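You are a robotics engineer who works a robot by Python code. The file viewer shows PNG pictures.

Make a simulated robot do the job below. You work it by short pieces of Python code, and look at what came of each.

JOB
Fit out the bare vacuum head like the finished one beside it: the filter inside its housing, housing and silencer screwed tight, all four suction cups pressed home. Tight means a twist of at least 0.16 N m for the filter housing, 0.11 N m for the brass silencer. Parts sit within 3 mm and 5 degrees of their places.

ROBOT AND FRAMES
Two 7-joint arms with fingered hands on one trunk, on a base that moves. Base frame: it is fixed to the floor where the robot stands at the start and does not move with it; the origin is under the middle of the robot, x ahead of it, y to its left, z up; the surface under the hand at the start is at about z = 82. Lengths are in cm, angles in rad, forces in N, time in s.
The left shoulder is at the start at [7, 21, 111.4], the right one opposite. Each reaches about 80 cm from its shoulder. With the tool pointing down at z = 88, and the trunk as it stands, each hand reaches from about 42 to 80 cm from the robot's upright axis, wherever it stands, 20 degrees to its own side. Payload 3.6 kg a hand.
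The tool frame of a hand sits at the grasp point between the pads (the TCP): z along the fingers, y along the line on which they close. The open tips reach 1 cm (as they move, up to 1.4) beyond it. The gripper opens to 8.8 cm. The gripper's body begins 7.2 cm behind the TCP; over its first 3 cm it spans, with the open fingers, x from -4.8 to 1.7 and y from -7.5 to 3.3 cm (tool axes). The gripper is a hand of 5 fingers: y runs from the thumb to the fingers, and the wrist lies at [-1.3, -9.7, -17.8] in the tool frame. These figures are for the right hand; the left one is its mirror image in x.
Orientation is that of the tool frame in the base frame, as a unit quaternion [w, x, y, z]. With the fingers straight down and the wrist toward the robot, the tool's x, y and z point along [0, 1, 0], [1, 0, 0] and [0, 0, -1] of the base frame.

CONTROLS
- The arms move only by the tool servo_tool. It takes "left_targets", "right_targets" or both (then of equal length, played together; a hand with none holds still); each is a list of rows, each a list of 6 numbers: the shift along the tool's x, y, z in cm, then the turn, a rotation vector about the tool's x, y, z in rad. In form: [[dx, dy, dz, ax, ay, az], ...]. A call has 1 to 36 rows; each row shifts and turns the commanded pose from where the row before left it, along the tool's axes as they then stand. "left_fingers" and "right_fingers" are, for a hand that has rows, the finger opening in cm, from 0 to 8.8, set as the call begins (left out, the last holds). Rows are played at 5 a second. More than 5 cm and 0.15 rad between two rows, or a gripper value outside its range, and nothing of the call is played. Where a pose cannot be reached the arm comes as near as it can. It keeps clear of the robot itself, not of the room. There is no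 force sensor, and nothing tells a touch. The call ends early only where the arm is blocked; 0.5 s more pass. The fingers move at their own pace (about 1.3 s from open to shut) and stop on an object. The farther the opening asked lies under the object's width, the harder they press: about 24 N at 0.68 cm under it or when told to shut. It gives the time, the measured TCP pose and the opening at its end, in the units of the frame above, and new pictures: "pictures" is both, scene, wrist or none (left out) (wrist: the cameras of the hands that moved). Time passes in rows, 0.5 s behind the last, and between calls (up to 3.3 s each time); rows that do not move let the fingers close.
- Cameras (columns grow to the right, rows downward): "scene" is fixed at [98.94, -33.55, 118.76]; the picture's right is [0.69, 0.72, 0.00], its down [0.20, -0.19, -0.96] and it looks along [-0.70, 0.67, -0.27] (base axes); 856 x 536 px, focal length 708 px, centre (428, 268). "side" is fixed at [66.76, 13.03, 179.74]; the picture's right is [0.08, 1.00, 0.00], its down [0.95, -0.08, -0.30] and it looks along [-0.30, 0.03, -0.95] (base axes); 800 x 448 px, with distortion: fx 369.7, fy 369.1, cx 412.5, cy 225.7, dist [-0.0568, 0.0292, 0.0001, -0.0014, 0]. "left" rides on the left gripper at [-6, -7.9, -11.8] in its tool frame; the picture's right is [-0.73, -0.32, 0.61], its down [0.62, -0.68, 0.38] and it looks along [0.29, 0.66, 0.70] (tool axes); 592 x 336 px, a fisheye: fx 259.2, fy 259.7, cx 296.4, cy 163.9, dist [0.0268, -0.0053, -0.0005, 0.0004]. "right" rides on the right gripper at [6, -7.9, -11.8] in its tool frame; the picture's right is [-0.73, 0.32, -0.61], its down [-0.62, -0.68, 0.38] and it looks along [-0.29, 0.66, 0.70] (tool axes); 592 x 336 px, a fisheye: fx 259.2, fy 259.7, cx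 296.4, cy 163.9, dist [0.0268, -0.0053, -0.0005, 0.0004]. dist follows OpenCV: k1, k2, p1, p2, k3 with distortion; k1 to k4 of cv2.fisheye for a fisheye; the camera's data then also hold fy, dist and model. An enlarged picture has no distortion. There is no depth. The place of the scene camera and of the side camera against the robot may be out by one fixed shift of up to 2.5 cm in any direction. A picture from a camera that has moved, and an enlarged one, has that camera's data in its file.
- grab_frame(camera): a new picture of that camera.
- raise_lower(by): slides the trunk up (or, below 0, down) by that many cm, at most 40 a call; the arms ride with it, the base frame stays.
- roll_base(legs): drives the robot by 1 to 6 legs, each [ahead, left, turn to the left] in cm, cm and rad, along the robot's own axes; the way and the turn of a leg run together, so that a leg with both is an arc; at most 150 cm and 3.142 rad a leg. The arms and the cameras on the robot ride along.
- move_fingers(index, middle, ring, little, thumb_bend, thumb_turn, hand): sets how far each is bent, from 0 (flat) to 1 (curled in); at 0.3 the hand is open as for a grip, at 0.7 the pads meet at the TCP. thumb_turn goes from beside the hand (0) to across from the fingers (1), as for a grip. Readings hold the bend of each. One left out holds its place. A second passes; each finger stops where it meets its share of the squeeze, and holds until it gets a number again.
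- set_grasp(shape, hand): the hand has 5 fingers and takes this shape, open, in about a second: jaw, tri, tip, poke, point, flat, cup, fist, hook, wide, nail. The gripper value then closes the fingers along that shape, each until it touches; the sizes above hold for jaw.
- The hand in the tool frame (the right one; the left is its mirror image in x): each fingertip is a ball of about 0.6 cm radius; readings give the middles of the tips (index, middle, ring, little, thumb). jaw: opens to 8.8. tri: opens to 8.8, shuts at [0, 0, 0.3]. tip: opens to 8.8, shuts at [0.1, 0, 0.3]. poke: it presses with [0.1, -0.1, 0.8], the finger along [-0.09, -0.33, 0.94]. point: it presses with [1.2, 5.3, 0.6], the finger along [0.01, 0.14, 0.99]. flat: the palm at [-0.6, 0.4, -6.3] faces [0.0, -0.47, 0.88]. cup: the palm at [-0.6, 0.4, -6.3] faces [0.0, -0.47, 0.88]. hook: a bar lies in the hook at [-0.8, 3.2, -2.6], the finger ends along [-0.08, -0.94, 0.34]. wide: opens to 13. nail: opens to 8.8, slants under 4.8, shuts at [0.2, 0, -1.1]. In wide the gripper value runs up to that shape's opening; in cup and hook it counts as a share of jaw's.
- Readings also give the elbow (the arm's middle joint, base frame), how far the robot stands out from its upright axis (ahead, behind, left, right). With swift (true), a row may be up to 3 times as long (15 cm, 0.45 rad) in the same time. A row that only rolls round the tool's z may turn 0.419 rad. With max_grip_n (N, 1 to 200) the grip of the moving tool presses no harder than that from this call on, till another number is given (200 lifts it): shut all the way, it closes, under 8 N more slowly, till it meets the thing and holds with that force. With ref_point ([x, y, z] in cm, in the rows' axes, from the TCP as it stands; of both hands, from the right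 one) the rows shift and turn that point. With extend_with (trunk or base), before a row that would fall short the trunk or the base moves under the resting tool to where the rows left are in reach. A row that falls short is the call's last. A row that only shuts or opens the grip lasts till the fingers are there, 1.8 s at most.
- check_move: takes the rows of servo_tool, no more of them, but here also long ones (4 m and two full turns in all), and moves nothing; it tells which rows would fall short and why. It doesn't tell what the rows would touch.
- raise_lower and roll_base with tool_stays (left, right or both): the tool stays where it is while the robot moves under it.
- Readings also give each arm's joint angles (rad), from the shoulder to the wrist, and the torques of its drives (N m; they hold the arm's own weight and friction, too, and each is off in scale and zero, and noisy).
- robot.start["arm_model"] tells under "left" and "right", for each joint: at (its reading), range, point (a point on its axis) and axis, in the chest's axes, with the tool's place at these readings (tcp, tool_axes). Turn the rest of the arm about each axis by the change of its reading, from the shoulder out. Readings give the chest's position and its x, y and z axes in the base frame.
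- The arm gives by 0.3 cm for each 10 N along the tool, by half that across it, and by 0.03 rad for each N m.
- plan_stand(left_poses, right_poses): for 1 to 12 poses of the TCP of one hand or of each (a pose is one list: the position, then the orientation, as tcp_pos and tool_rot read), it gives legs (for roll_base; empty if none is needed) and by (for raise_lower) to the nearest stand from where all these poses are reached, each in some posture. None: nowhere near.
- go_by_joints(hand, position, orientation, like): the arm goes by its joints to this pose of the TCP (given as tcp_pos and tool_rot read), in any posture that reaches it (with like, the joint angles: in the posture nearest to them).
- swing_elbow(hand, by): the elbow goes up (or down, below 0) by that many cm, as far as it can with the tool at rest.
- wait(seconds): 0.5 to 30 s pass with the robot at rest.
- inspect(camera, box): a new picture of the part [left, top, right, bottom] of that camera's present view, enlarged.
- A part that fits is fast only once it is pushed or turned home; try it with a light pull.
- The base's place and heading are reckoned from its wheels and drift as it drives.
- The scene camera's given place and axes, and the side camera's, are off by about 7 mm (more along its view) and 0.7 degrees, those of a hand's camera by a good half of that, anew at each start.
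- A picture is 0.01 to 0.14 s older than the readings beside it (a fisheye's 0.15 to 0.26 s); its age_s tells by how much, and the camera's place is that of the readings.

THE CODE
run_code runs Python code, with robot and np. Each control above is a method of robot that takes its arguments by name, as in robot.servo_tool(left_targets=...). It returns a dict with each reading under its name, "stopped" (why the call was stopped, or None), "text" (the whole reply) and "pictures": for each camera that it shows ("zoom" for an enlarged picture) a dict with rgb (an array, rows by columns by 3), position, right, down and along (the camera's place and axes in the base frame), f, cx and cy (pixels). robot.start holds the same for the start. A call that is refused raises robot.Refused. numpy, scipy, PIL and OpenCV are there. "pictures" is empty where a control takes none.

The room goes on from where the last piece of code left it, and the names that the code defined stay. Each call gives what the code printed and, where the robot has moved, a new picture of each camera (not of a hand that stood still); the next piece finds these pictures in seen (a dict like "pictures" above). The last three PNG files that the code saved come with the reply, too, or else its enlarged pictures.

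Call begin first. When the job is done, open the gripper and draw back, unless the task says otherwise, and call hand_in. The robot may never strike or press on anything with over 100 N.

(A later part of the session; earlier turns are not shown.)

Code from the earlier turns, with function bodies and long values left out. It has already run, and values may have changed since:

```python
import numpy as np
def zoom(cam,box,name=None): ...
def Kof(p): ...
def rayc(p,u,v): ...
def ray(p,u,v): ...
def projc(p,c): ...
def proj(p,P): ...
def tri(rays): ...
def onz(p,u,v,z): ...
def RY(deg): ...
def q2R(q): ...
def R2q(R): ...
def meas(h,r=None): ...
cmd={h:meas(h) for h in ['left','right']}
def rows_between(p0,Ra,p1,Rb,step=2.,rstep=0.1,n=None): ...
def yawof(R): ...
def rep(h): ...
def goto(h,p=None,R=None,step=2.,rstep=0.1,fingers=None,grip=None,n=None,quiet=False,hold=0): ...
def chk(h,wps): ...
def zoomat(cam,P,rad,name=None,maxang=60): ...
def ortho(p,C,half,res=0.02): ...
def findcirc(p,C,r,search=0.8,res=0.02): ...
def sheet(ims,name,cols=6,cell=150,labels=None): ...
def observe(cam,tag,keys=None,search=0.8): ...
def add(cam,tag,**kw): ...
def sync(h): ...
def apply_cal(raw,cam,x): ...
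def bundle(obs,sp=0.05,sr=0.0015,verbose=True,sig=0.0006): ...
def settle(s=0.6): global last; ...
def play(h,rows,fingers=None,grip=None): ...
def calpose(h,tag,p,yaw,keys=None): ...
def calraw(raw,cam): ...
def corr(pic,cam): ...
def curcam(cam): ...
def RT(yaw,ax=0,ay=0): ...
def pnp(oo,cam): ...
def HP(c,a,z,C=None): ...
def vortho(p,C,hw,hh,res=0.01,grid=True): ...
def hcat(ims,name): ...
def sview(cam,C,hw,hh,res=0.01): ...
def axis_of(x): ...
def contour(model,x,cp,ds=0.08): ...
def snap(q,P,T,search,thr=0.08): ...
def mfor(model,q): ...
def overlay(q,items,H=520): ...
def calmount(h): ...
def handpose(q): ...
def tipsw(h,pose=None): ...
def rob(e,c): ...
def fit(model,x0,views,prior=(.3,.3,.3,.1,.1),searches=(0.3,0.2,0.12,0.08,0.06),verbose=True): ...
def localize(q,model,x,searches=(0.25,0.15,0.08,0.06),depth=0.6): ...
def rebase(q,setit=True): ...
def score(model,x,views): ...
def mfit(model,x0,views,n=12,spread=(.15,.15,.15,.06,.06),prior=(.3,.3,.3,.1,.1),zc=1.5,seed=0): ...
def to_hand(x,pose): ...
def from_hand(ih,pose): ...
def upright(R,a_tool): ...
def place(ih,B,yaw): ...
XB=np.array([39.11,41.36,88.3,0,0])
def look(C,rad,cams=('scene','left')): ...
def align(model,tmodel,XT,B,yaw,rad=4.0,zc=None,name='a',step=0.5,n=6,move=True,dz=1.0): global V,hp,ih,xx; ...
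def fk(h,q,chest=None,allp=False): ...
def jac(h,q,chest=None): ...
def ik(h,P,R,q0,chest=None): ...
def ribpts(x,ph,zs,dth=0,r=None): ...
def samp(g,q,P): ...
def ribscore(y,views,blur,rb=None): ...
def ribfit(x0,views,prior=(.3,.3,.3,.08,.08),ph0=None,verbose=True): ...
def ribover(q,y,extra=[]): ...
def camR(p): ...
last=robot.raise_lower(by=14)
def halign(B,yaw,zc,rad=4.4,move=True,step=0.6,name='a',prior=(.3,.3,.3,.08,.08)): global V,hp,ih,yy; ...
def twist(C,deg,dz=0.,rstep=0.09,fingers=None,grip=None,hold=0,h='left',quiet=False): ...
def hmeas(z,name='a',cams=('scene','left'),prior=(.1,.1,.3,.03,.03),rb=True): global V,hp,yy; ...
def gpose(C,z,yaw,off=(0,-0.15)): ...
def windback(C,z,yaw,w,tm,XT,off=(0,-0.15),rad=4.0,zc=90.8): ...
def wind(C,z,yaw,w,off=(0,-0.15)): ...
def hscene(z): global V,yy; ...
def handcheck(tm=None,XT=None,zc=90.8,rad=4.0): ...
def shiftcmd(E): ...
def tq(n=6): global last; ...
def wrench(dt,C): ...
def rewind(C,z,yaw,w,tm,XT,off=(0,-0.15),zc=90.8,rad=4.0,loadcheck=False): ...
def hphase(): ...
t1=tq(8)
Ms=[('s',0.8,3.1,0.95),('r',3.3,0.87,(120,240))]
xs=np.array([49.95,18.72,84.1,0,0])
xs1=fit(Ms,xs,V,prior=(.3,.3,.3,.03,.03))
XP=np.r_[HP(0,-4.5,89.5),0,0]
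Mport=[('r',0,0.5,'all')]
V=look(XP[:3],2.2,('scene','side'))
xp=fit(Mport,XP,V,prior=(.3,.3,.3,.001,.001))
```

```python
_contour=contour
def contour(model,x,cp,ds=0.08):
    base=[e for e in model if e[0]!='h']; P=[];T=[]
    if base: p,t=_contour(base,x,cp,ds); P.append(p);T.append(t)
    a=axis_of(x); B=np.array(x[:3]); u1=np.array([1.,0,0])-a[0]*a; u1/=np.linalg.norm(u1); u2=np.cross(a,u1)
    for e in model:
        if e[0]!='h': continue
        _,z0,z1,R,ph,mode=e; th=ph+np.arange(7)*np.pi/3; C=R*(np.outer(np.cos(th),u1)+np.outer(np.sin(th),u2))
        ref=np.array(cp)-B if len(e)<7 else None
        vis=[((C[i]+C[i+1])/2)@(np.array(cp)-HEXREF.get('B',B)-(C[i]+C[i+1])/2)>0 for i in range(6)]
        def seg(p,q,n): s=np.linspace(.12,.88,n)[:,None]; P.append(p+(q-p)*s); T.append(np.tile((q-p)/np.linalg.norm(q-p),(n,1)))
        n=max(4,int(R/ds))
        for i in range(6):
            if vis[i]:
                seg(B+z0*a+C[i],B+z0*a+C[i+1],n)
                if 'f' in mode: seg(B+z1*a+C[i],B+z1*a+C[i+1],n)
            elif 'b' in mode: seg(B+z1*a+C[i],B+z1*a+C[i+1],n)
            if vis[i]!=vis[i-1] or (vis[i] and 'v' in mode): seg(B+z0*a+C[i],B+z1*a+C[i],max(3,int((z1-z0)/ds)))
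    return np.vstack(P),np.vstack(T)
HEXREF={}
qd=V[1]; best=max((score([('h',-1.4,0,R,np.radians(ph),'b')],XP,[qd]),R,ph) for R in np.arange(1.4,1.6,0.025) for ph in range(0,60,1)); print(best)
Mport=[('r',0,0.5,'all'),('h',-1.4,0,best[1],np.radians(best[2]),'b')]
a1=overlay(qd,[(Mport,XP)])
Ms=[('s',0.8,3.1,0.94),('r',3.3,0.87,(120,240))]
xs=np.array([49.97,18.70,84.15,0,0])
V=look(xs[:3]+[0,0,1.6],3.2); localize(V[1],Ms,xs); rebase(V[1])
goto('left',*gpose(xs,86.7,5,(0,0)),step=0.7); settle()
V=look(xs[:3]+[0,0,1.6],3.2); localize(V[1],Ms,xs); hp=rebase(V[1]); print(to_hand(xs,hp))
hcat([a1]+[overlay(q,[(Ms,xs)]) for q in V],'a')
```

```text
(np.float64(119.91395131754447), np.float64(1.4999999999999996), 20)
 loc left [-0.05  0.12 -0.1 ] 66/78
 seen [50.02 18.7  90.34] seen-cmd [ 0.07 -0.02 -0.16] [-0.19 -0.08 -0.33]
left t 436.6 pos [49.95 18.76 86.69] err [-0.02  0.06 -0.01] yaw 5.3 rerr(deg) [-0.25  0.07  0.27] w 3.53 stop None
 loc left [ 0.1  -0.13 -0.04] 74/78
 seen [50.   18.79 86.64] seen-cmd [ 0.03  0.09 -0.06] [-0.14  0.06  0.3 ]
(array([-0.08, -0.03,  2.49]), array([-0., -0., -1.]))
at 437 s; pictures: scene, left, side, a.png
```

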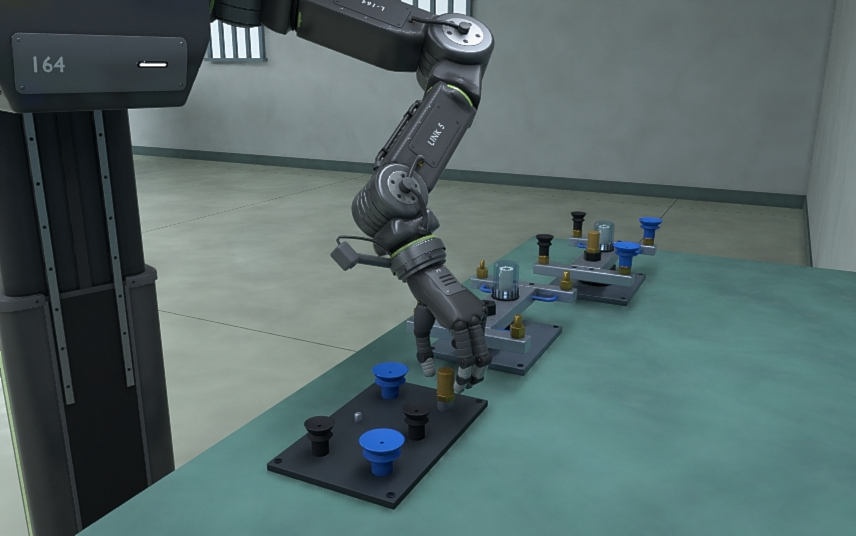

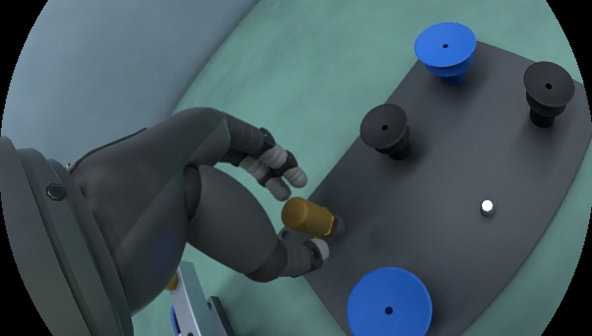

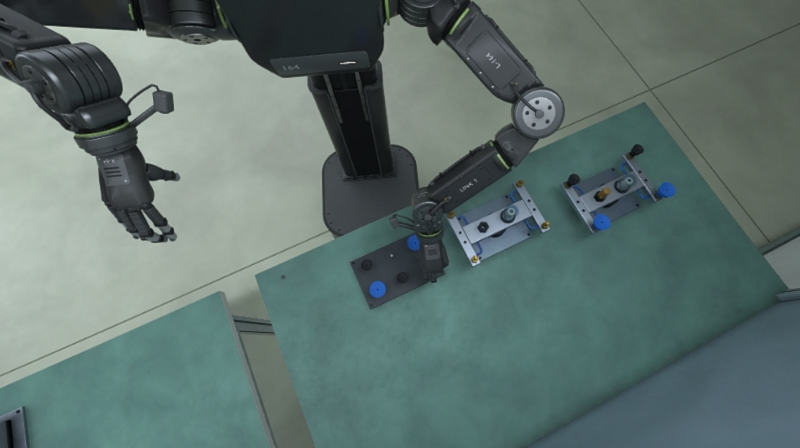

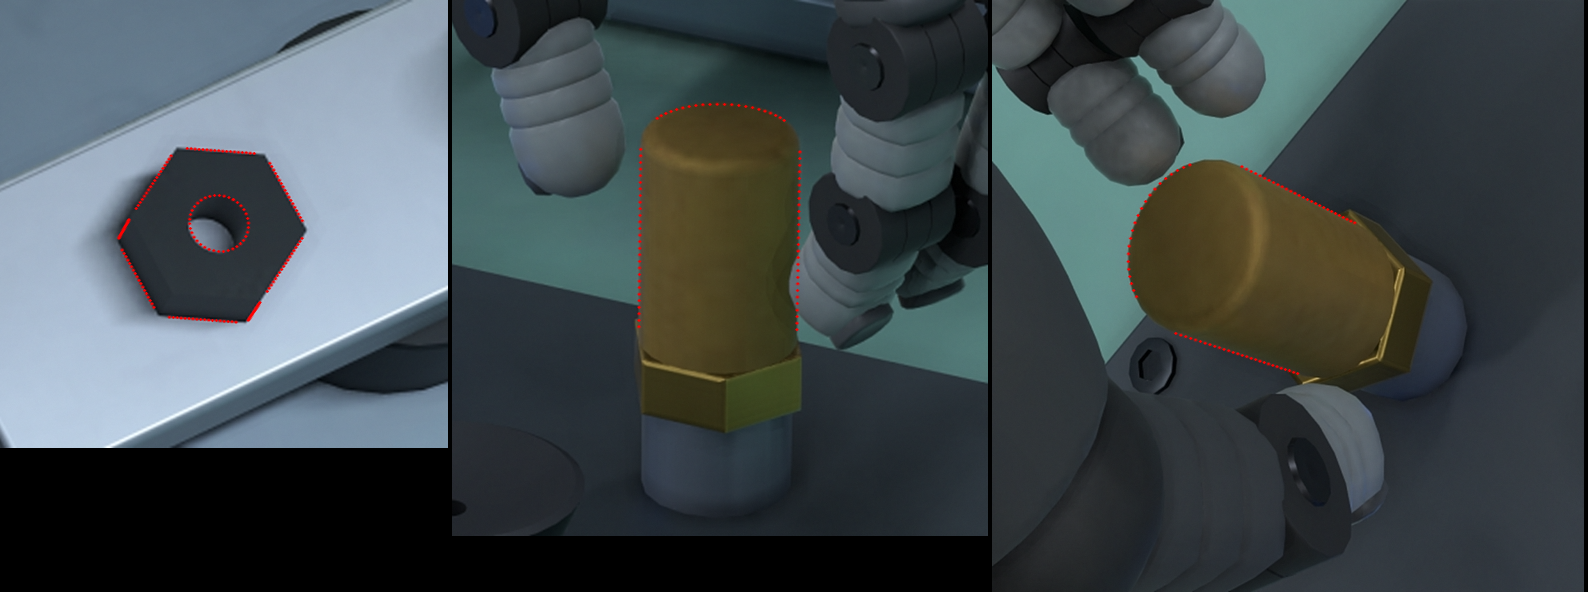

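```python
goto('left',*gpose(xs,86.55,5,(0,-0.05)),quiet=True)
goto('left',fingers=0,grip=7.5,hold=5); settle()
print(last['left_width'],last['left_fingertips'])
goto('left',cmd['left'][0]+[0,0,1.8],step=0.3,quiet=True)
goto('left',cmd['left'][0]+[0,0,2.2],step=0.8); settle()
print(last['left_width'],last['left_fingertips'])
V=look(cmd['left'][0]+[0,0,-1.3],3.0); hp=rebase(V[1])
x2=mfit(Ms,xs+[0,0,4,0,0],V,n=6); ih=to_hand(x2,hp); print(ih)
hcat([overlay(q,[(Ms,x2)]) for q in V]+[vortho(V[0],x2[:3]+[0,0,0.3],1.5,2,0.008)],'a')
```

```text
left t 440.5 pos [49.94 18.57 86.61] err [-0.08 -0.13  0.06] yaw 5.4 rerr(deg) [ 0.18 -0.32  0.35] w 1.09 stop None
1.11 [[-0.73, 0.99, 0.31], [0.81, 1.06, 0.38], [2.13, -0.33, -5.55], [3.16, -0.46, -5.99], [0.02, -1.32, 0.17]]
left t 443.7 pos [49.97 18.6  90.83] err [-0.05 -0.1   0.28] yaw 5.2 rerr(deg) [ 0.25 -0.23  0.19] w 1.03 stop None
1.02 [[-0.73, 0.99, 0.31], [0.81, 1.06, 0.38], [2.13, -0.33, -5.55], [3.16, -0.46, -5.99], [-0.02, -1.32, 0.32]]
 seen [50.   18.78 90.75] seen-cmd [-0.02  0.07  0.2 ] [ 0.27 -0.26  0.31]
  cand 94 [49.97 18.78 88.29] [0.7  1.18]
  cand 93 [49.91 18.72 88.21] [3.59 3.76]
  cand 93 [49.91 18.72 88.21] [3.58 3.76]
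 fit [49.96 18.77 88.3 ] tilt [0.69 1.18] ['42/78', '53/78']
(array([-0.01, -0.05,  2.45]), array([ 0.02,  0.02, -1.  ]))
at 444 s; pictures: scene, left, side, a.png
```

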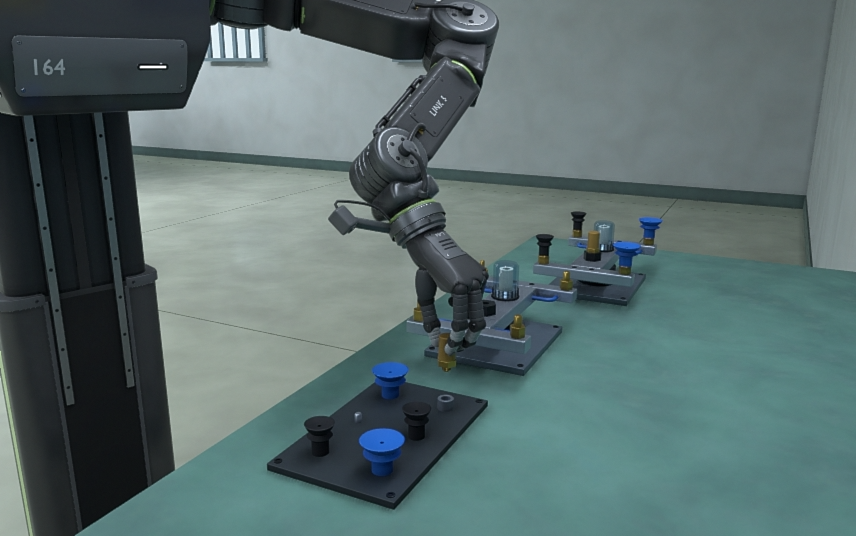

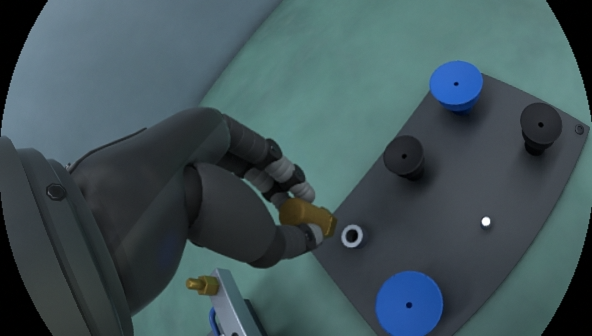

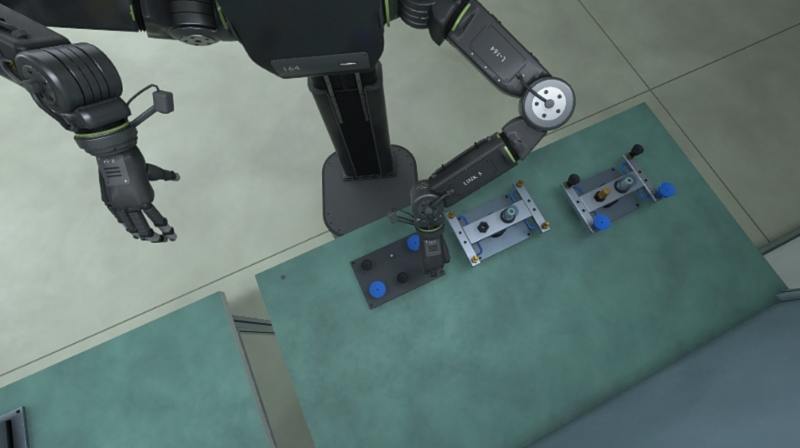

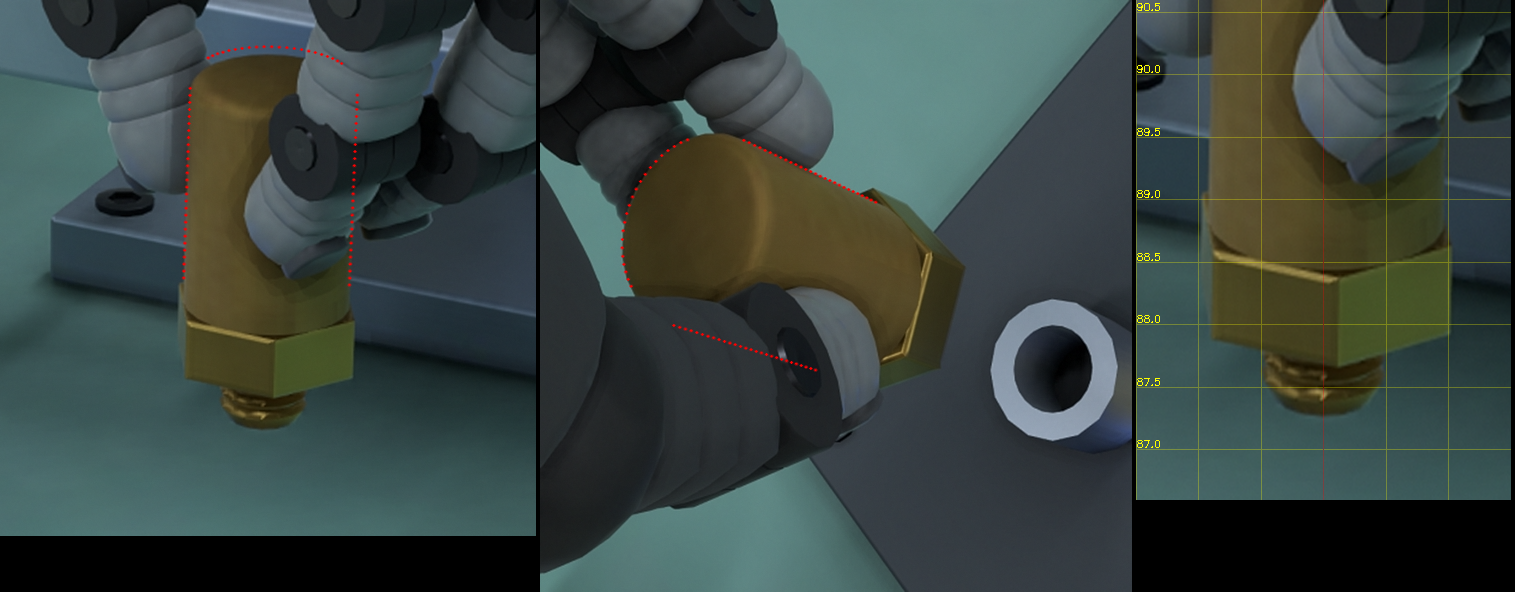

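```python
def contour(model,x,cp,ds=0.08):
    base=[e for e in model if e[0]!='h']; P=[];T=[]
    if base: p,t=_contour(base,x,cp,ds); P.append(p);T.append(t)
    a=axis_of(x); B=np.array(x[:3]); u1=np.array([1.,0,0])-a[0]*a; u1/=np.linalg.norm(u1); u2=np.cross(a,u1)
    for e in model:
        if e[0]!='h': continue
        _,z0,z1,R,ph,mode,ref=e; th=ph+np.arange(7)*np.pi/3; C=R*(np.outer(np.cos(th),u1)+np.outer(np.sin(th),u2))
        C0=R*np.c_[np.cos(th),np.sin(th),0*th]; M0=(C0[:-1]+C0[1:])/2
        vis=[m@(np.array(cp)-np.array(ref[:3])-m)>0 for m in M0]
        def seg(p,q,n): s=np.linspace(.12,.88,n)[:,None]; P.append(p+(q-p)*s); T.append(np.tile((q-p)/np.linalg.norm(q-p),(n,1)))
        n=max(4,int(R/ds))
        for i in range(6):
            if vis[i]:
                seg(B+z0*a+C[i],B+z0*a+C[i+1],n)
                if 'f' in mode: seg(B+z1*a+C[i],B+z1*a+C[i+1],n)
            elif 'b' in mode: seg(B+z1*a+C[i],B+z1*a+C[i+1],n)
            if vis[i]!=vis[i-1] or (vis[i] and 'v' in mode): seg(B+z0*a+C[i],B+z1*a+C[i],max(3,int((z1-z0)/ds)))
    return np.vstack(P),np.vstack(T)
Mport=[('r',0,0.5,'all'),('h',-1.4,0,1.5,np.radians(20),'b',XP)]
def Msil(ph,ref,stub=True):
    m=Ms+[('h',0,0.68,1.08,np.radians(ph),'fv',ref)]
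    return {'*':m,'scene':m+([('r',-0.78,0.33,'front')] if stub else [])}
x2=mfit(Msil(20,x2),x2-[0,0,0.08,0,0],V,n=6); ih=to_hand(x2,hp); print(ih)
hcat([overlay(q,[(Msil(20,x2),x2)]) for q in V],'b')
goto('left',cmd['left'][0]+[0,0,7],step=1.5,quiet=True)
goto('left',*place(ih,[XP[0],XP[1],94],5),step=1.5,quiet=True)
align(Msil(20,XP),Mport,XP,[XP[0],XP[1],91.2],5,zc=91.3,rad=3.8,step=0.7)
```

```text
cand 230 [49.98 18.78 88.19] [0.51 0.96]
  cand 230 [49.98 18.78 88.19] [0.51 0.95]
  cand 230 [49.98 18.78 88.19] [0.46 0.94]
 fit [49.98 18.78 88.2 ] tilt [0.34 0.94] ['125/199', '99/188']
(array([-0.01, -0.03,  2.55]), array([ 0.02,  0.01, -1.  ]))
left t 450.8 pos [41.72 33.92 93.96] err [ 0.05 -0.34  0.21] yaw 4.8 rerr(deg) [-0.05  0.01 -0.22] w 1.01 stop None
 loc scene [ 0.02 -0.02  0.01] 178/181
 loc left [-0.07 -0.06 -0.02] 131/181
 seen [41.69 34.08 93.86] seen-cmd [ 0.02 -0.18  0.11] [ 0.09  0.08 -0.21]
  cand 244 [41.71 33.99 91.27] [0.28 4.52]
  cand 244 [41.71 33.99 91.27] [0.3  4.52]
  cand 244 [41.71 33.99 91.27] [0.29 4.52]
 fit [41.71 33.99 91.27] tilt [0.16 4.55] ['137/199', '111/188']
 off [ 0.04 -0.32] z 91.27 ih [-0.15 -0.01  2.59] [5.75 1.17] 1.01 [[-0.73, 0.99, 0.31], [0.67, 1.12, 0.34]] [-0.02, -1.32, 0.32]
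at 451 s; pictures: scene, left, side, b.png, a.png
```

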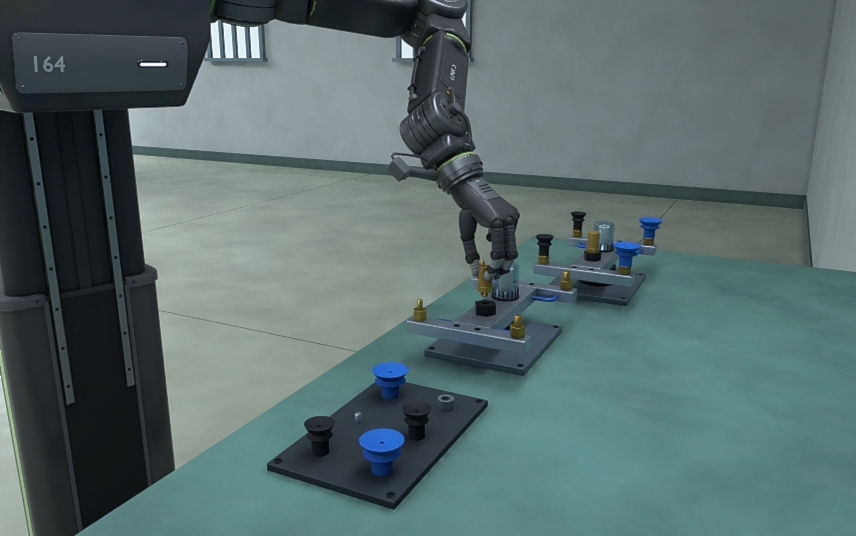

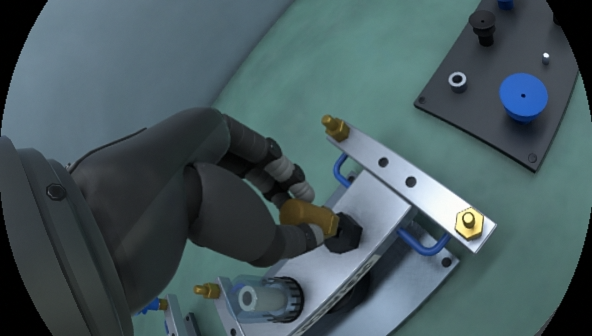

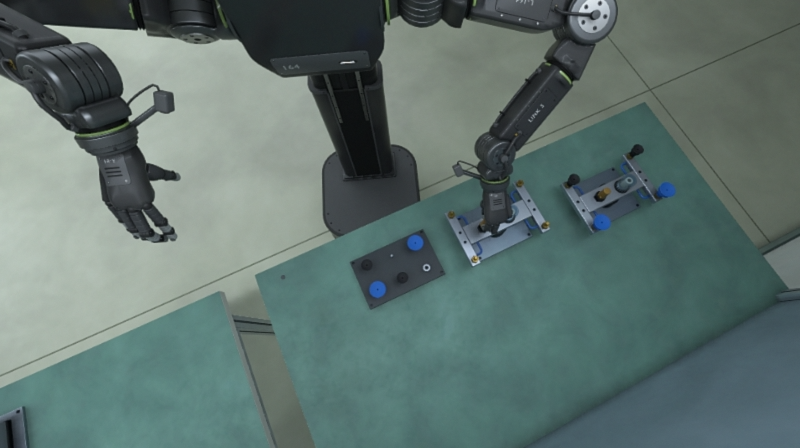

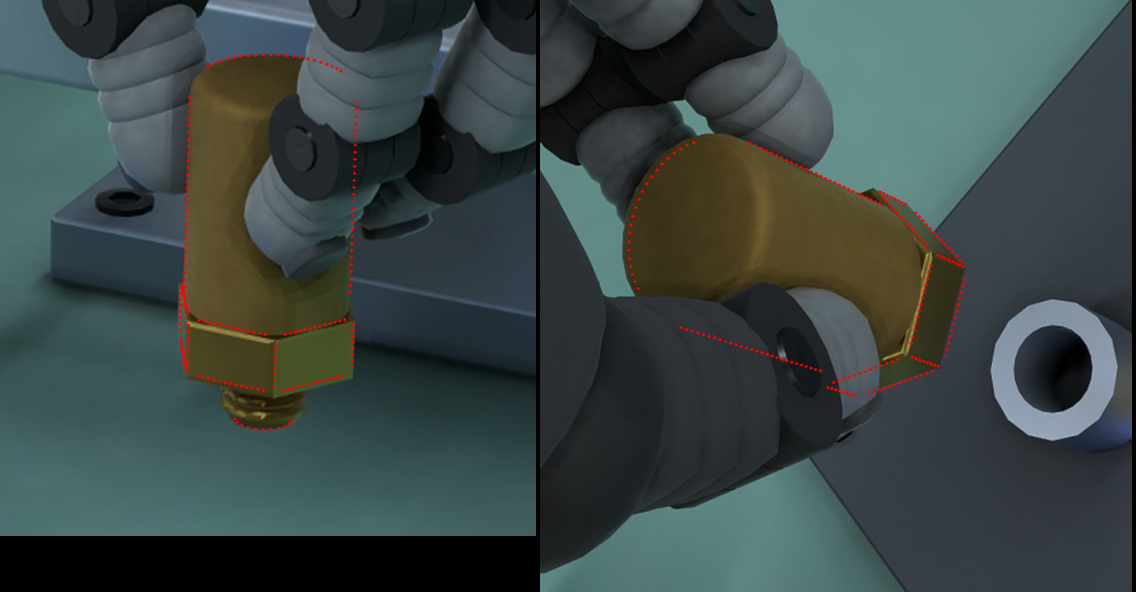

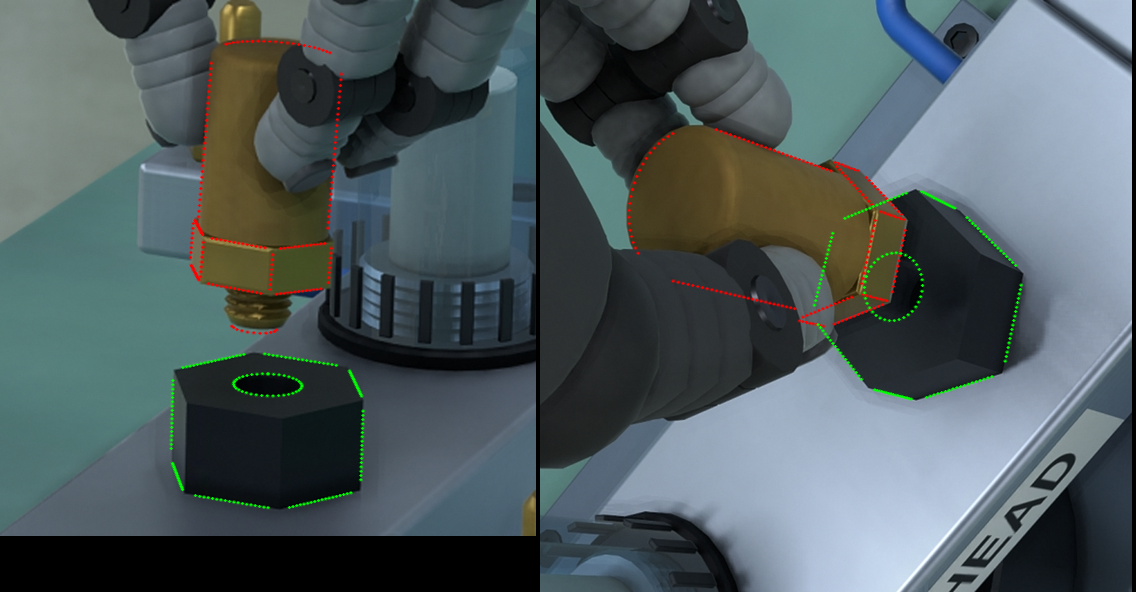

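```python
align(Msil(20,XP),Mport,XP,[XP[0],XP[1],90.5],5,zc=91.0,rad=3.4,step=0.3)
```

```text
left t 452.7 pos [41.64 34.32 93.1 ] err [0.   0.13 0.01] yaw 4.7 rerr(deg) [ 0.03 -0.04 -0.21] w 1.15 stop None
 loc scene [ 0.02 -0.02  0.01] 173/181
 loc left [-0.02 -0.01  0.01] 137/181
 seen [41.67 34.34 93.04] seen-cmd [ 0.04  0.15 -0.05] [ 0.14 -0.02 -0.23]
  cand 251 [41.68 34.58 90.51] [ 0.83 -3.1 ]
  cand 251 [41.68 34.58 90.51] [ 0.83 -3.09]
  cand 250 [41.68 34.58 90.51] [ 0.82 -3.1 ]
 fit [41.68 34.58 90.51] tilt [ 0.73 -3.11] ['146/199', '117/188']
 off [0.01 0.27] z 90.51 ih [-0.03 -0.03  2.54] [2.74 1.67] 1.19 [[-0.73, 0.99, 0.31], [0.7, 1.08, 0.27]] [0.04, -1.38, 0.25]
at 453 s; pictures: scene, left, side, a.png
```

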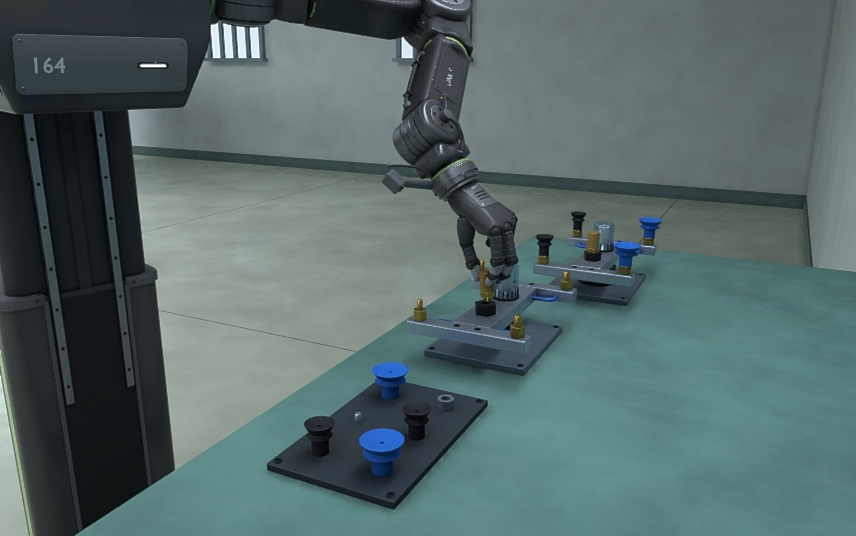

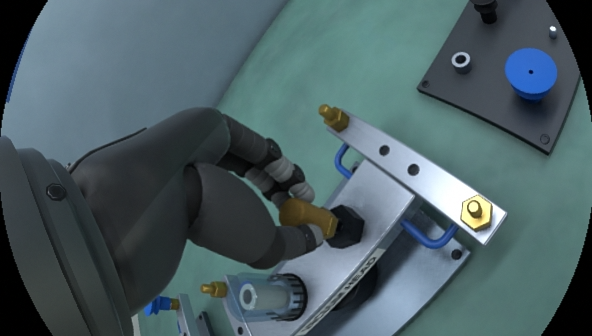

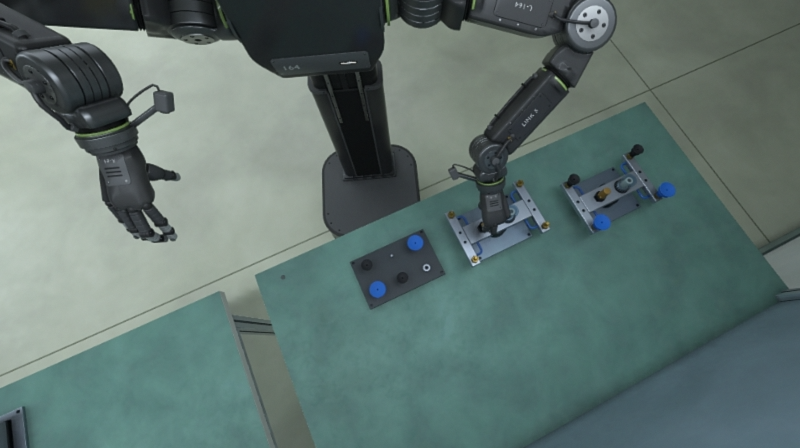

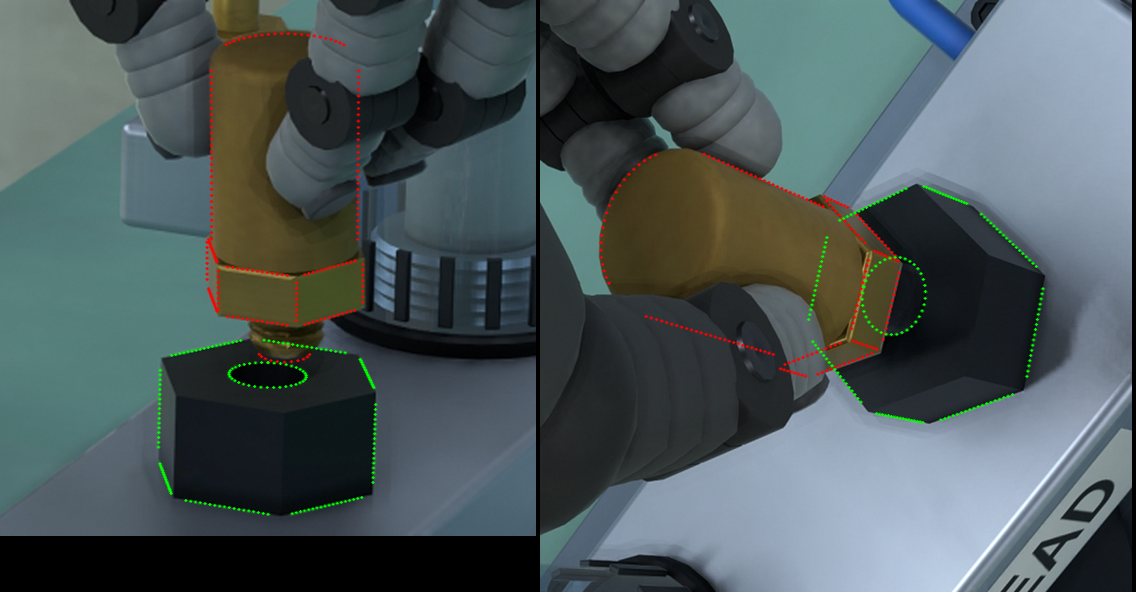

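```python
align(Msil(20,XP),Mport,XP,[XP[0],XP[1]+0.05,90.42],5,zc=91.0,rad=3.4,step=0.3)
```

```text
left t 454.2 pos [41.48 34.31 92.98] err [-0.15  0.05  0.02] yaw 5.0 rerr(deg) [-0.14  0.01  0.03] w 1.1 stop None
 loc scene [ 0.02 -0.02  0.01] 168/181
 loc left [ 0.04 -0.    0.09] 118/181
 seen [41.56 34.3  92.95] seen-cmd [-0.07  0.04 -0.01] [-0.12  0.19  0.  ]
  cand 253 [41.62 34.35 90.42] [-0.1  1.2]
  cand 253 [41.62 34.34 90.42] [-0.08  1.25]
  cand 253 [41.61 34.35 90.42] [-0.08  1.24]
 fit [41.61 34.34 90.42] tilt [-0.05  1.3 ] ['130/199', '133/188']
 off [-0.05  0.04] z 90.42 ih [-0.08 -0.01  2.53] [3.95 1.54] 1.1 [[-0.73, 0.99, 0.31], [0.69, 1.05, 0.41]] [0.03, -1.43, 0.35]
at 455 s; pictures: scene, left, side, a.png
```

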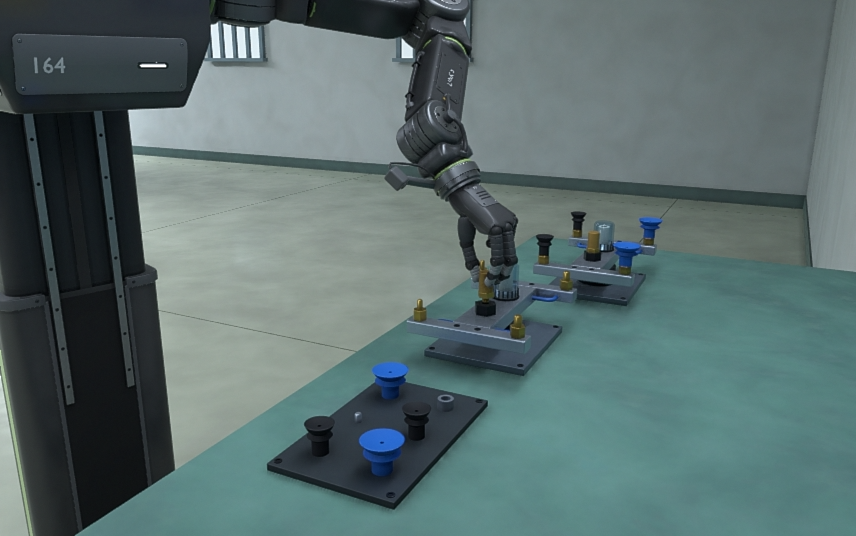

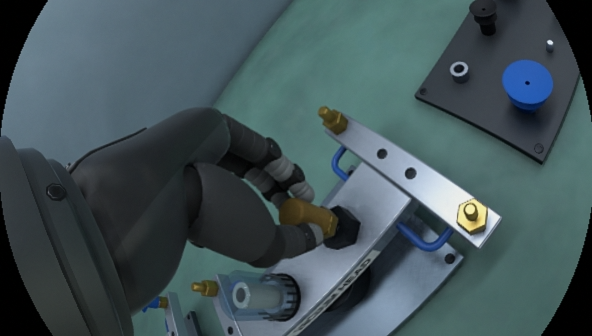

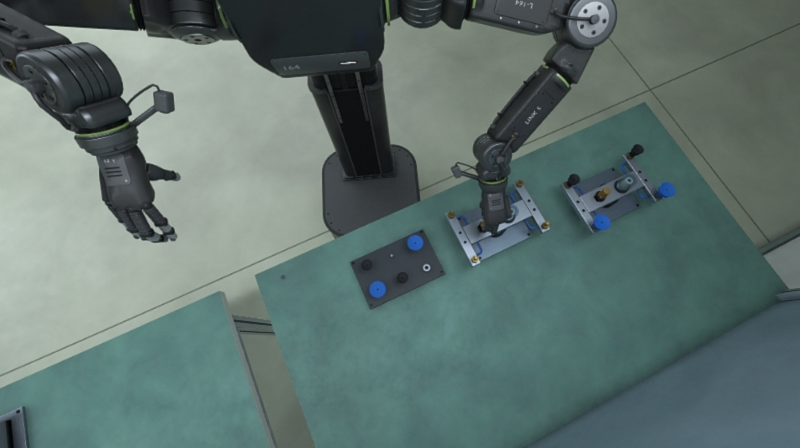

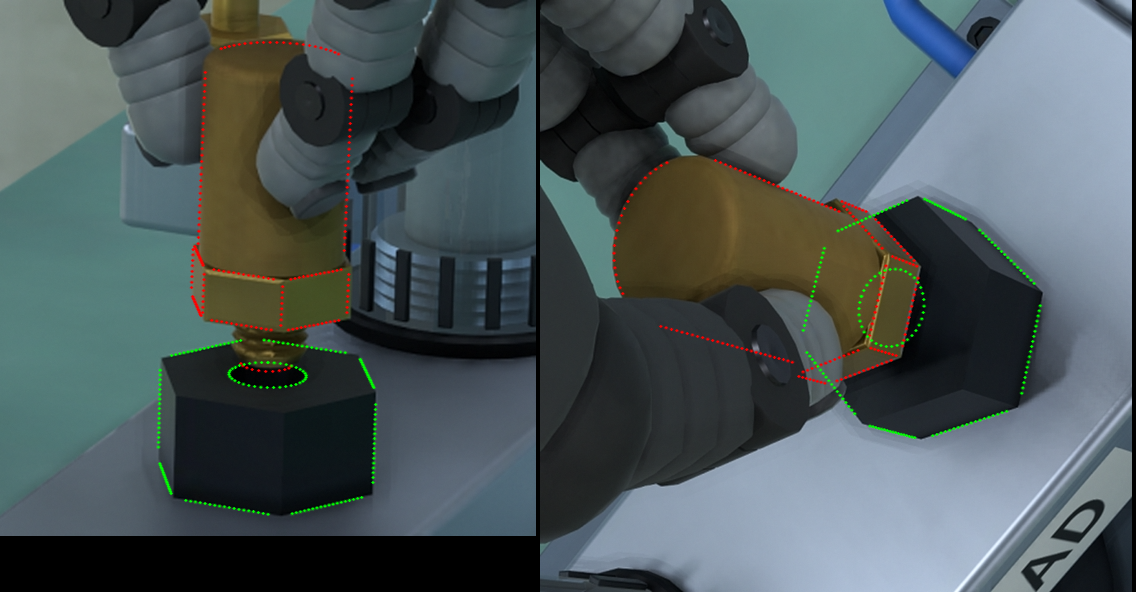

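```python
goto('left',cmd['left'][0]+[0.04,-0.02,-0.55],step=0.14); settle()
align(Msil(20,XP,False),Mport,XP,[XP[0],XP[1],90.0],5,zc=91.0,rad=3.4,move=False); print(last['left_joint torques'])
```

```text
left t 456.0 pos [41.53 34.33 92.39] err [-0.07  0.05 -0.01] yaw 4.9 rerr(deg) [ 0.05 -0.1  -0.06] w 1.09 stop None
 loc scene [ 0.02 -0.02  0.01] 137/181
 loc left [0.1  0.15 0.15] 115/181
 seen [41.64 34.22 92.47] seen-cmd [ 0.04 -0.06  0.07] [ 0.02 -0.04 -0.07]
  cand 244 [41.66 34.29 89.97] [0.43 0.63]
  cand 244 [41.67 34.29 89.97] [0.39 0.61]
  cand 244 [41.66 34.29 89.97] [0.4  0.59]
 fit [41.66 34.29 89.96] tilt [0.42 0.65] ['133/188', '113/188']
 off [-0.   -0.02] z 89.96 ih [-0.05 -0.03  2.51] [3.27 1.99] 1.09 [[-0.73, 0.99, 0.31], [0.69, 1.05, 0.41]] [-0.11, -1.47, 0.29]
[5.83, 2.98, 4.13, 1.52, -0.12, 0.0, -0.04]
at 457 s; pictures: scene, left, side, a.png
```

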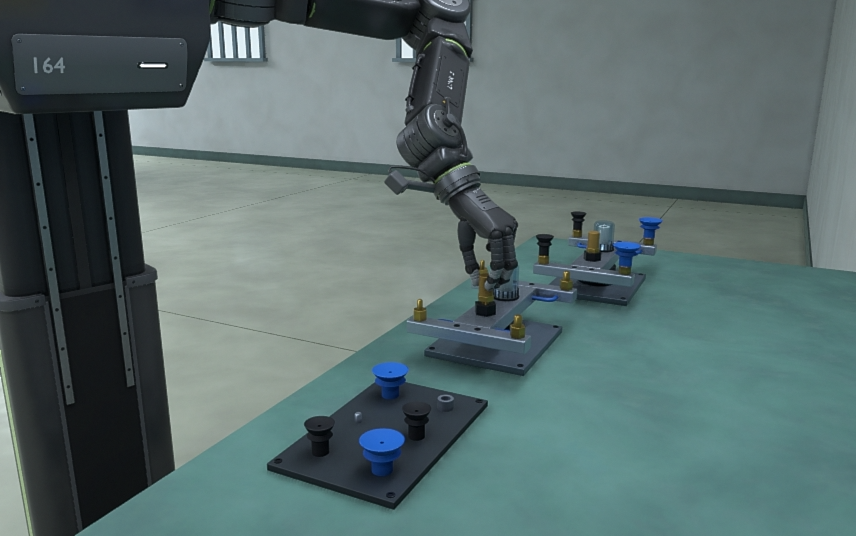

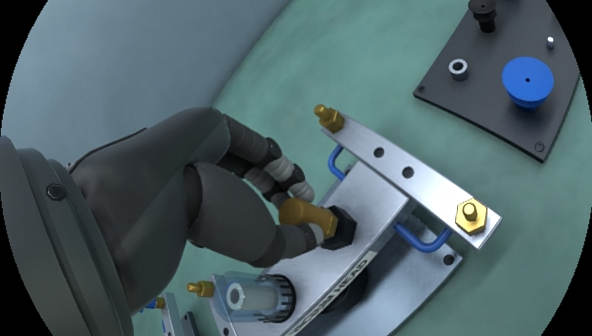

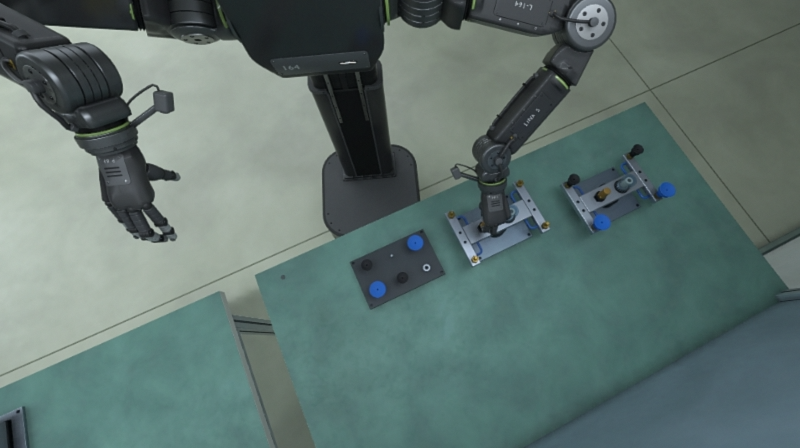

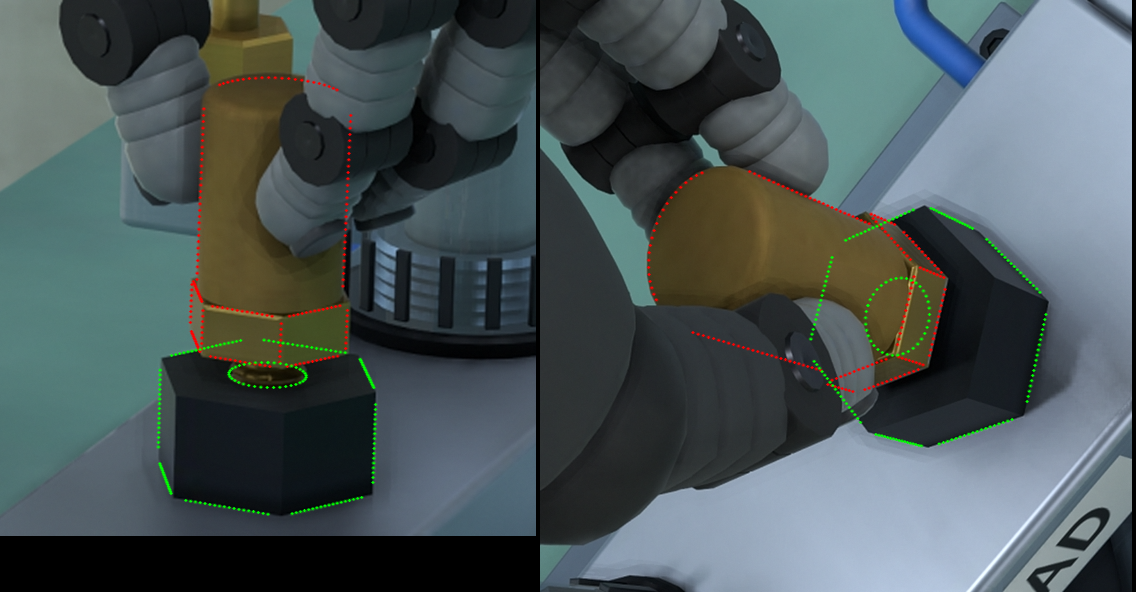

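```python
def smeas(z,ph0=None,rng=30):
    q=zoomat('scene',[XP[0],XP[1],91.0],3.0); q['position']=q['position']+[0.02,-0.02,0.01]
    phs=np.arange(0,60,2.) if ph0 is None else ph0+np.arange(-rng,rng+.1,2.)
    def sc(ph,zz):
        m=[('h',0,0.68,1.08,np.radians(ph),'fv',XP)]; x=np.r_[XP[:2],zz,0,0]; return score(m,x,[q])/len(contour(m,x,q['position'])[0])
    b=max((sc(ph,zz),ph,zz) for ph in phs for zz in z+np.arange(-.15,.16,.05))
    b=max((sc(ph,zz),ph,zz) for ph in b[1]+np.arange(-3,3.1,.5) for zz in b[2]+np.arange(-.04,.041,.02))
    m=Msil(b[1],XP,False); x=fit(m,np.r_[XP[:2],b[2],0,0],[q],prior=(.05,.05,.3,.02,.02),searches=(.08,.06),verbose=False)
    print(' sil z %.3f phase %.1f sc %.2f'%(x[2],b[1]%60,b[0]),'tilt',np.degrees(x[3:]),'w',last['left_width'],'tq',last['left_joint torques'])
    return x,b[1]%60,overlay(q,[(m,x)])
goto('left',cmd['left'][0]+[0,0,-0.15],step=0.08,quiet=True); settle()
x,ph,i1=smeas(89.9)
twist(XP,-85,-0.05); settle()
x,ph,i2=smeas(x[2]-0.03)
hcat([i1,i2],'a')
```

```text
sil z 89.953 phase 21.5 sc 0.83 tilt [-0.31  0.41] w 1.12 tq [4.78, 1.74, 3.2, 1.5, 0.03, 0.15, -0.02]
left t 461.7 pos [41.44 34.24 92.46] err [-0.14 -0.09  0.19] yaw -79.8 rerr(deg) [-0.11  0.03  0.28] w 1.01 stop None
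 sil z 89.927 phase 1.5 sc 0.79 tilt [0.14 0.2 ] w 1.01 tq [7.98, 1.82, 5.27, 0.09, 0.13, 0.39, -0.09]
at 462 s; pictures: scene, left, side, a.png
```

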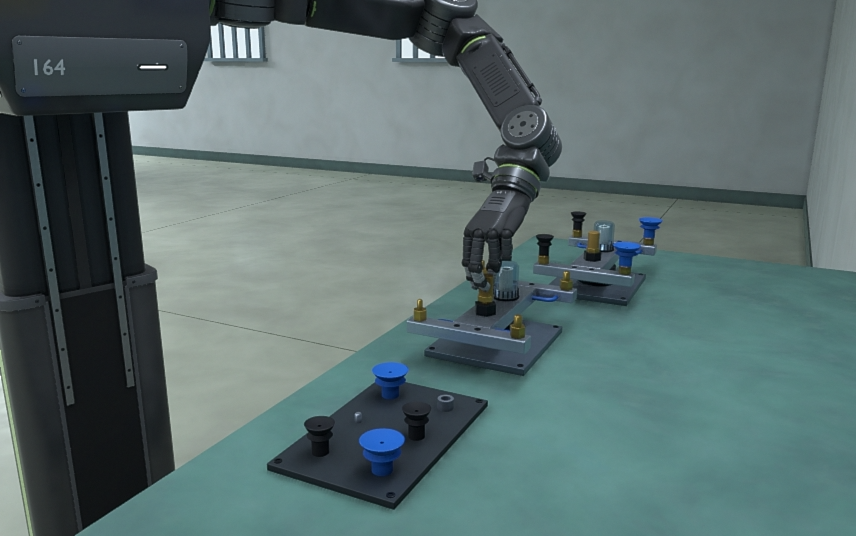

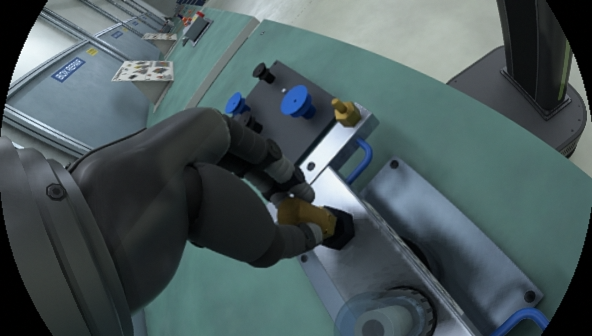

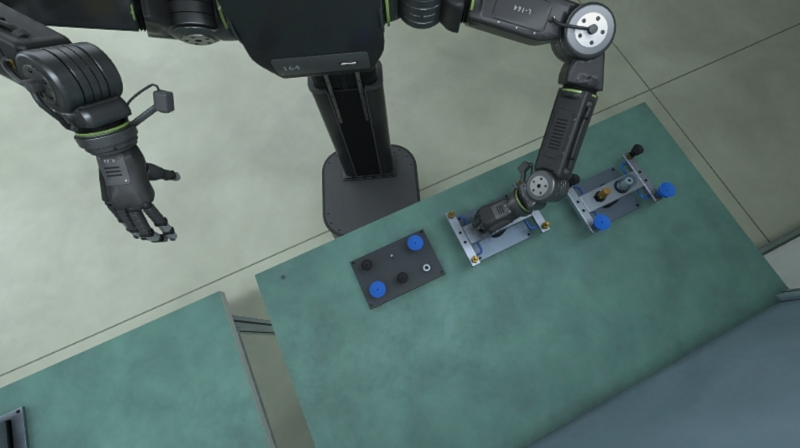

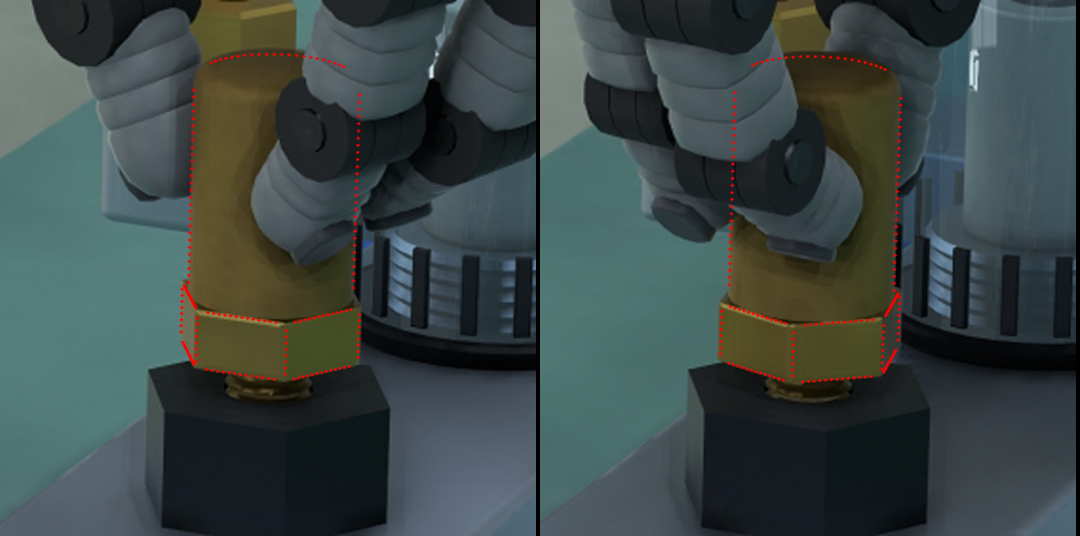

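```python
P=[XP[0],XP[1],92.2]
print(chk('left',[(P,RY(a)) for a in range(-80,91,10)]+[(P,RY(a)) for a in range(80,-91,-10)])['text'].split('\n')[0])
ims=[]
def sstroke(grip=7,deg=165,y0=80,lc=False):
    global x,ph
    rewind(XP,x[2]+2.2,y0,3.4,Mport,XP,off=(0,-0.1),zc=90.5,rad=3.2,loadcheck=lc)
    goto('left',fingers=0,grip=grip,hold=4,quiet=True)
    twist(XP,-deg,-0.15*deg/360); settle()
    x,ph,im=smeas(x[2]-0.06); ims.append(im)
sstroke(); sstroke(lc=True)
hcat(ims,'a')
```

```text
every row is in reach
 loc left [-0.01 -0.01  0.01] 98/181
 seen [41.64 34.37 92.27] seen-cmd [ 0.06  0.05 -0.  ] [-0.03  0.03  0.2 ]
 loc left [-0.05  0.01  0.08] 85/181
 seen [41.81 34.18 92.22] seen-cmd [ 0.06 -0.08 -0.05] [-0.12 -0.33  0.04]
 shift [ 0.06 -0.01 -0.03] [-0.07 -0.15  0.12]
left t 480.6 pos [41.61 34.26 92.06] err [-0.07  0.05  0.  ] yaw -85.0 rerr(deg) [-0.24  0.22  0.04] w 1.15 stop None
 sil z 89.869 phase 22.5 sc 0.82 tilt [0.26 0.29] w 1.15 tq [8.93, 2.65, 4.98, 0.41, 0.29, -0.32, 0.02]
 hand exerts F [-0.72  1.03  0.6 ] M [0.018, 0.12, -0.079] sdMz 0.066
 loc left [ 0.01  0.01 -0.05] 99/181
 seen [41.68 34.38 92.1 ] seen-cmd [0.   0.18 0.04] [-0.02  0.14  0.18]
 loc left [-0.05 -0.02  0.02] 83/181
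 seen [41.67 34.2  92.22] seen-cmd [-0.02 -0.21  0.16] [ 0.19 -0.03 -0.06]
 shift [-0.01 -0.02  0.1 ] [0.08 0.06 0.06]
left t 505.3 pos [41.59 34.13 91.83] err [-0.09 -0.08 -0.17] yaw -85.2 rerr(deg) [-0.23 -0.01 -0.19] w 0.88 stop None
 sil z 89.800 phase 40.0 sc 0.81 tilt [-0.05  0.18] w 0.87 tq [9.93, 1.09, 6.07, 0.39, 0.47, 0.18, -0.03]
at 506 s; pictures: scene, left, side, a.png
```

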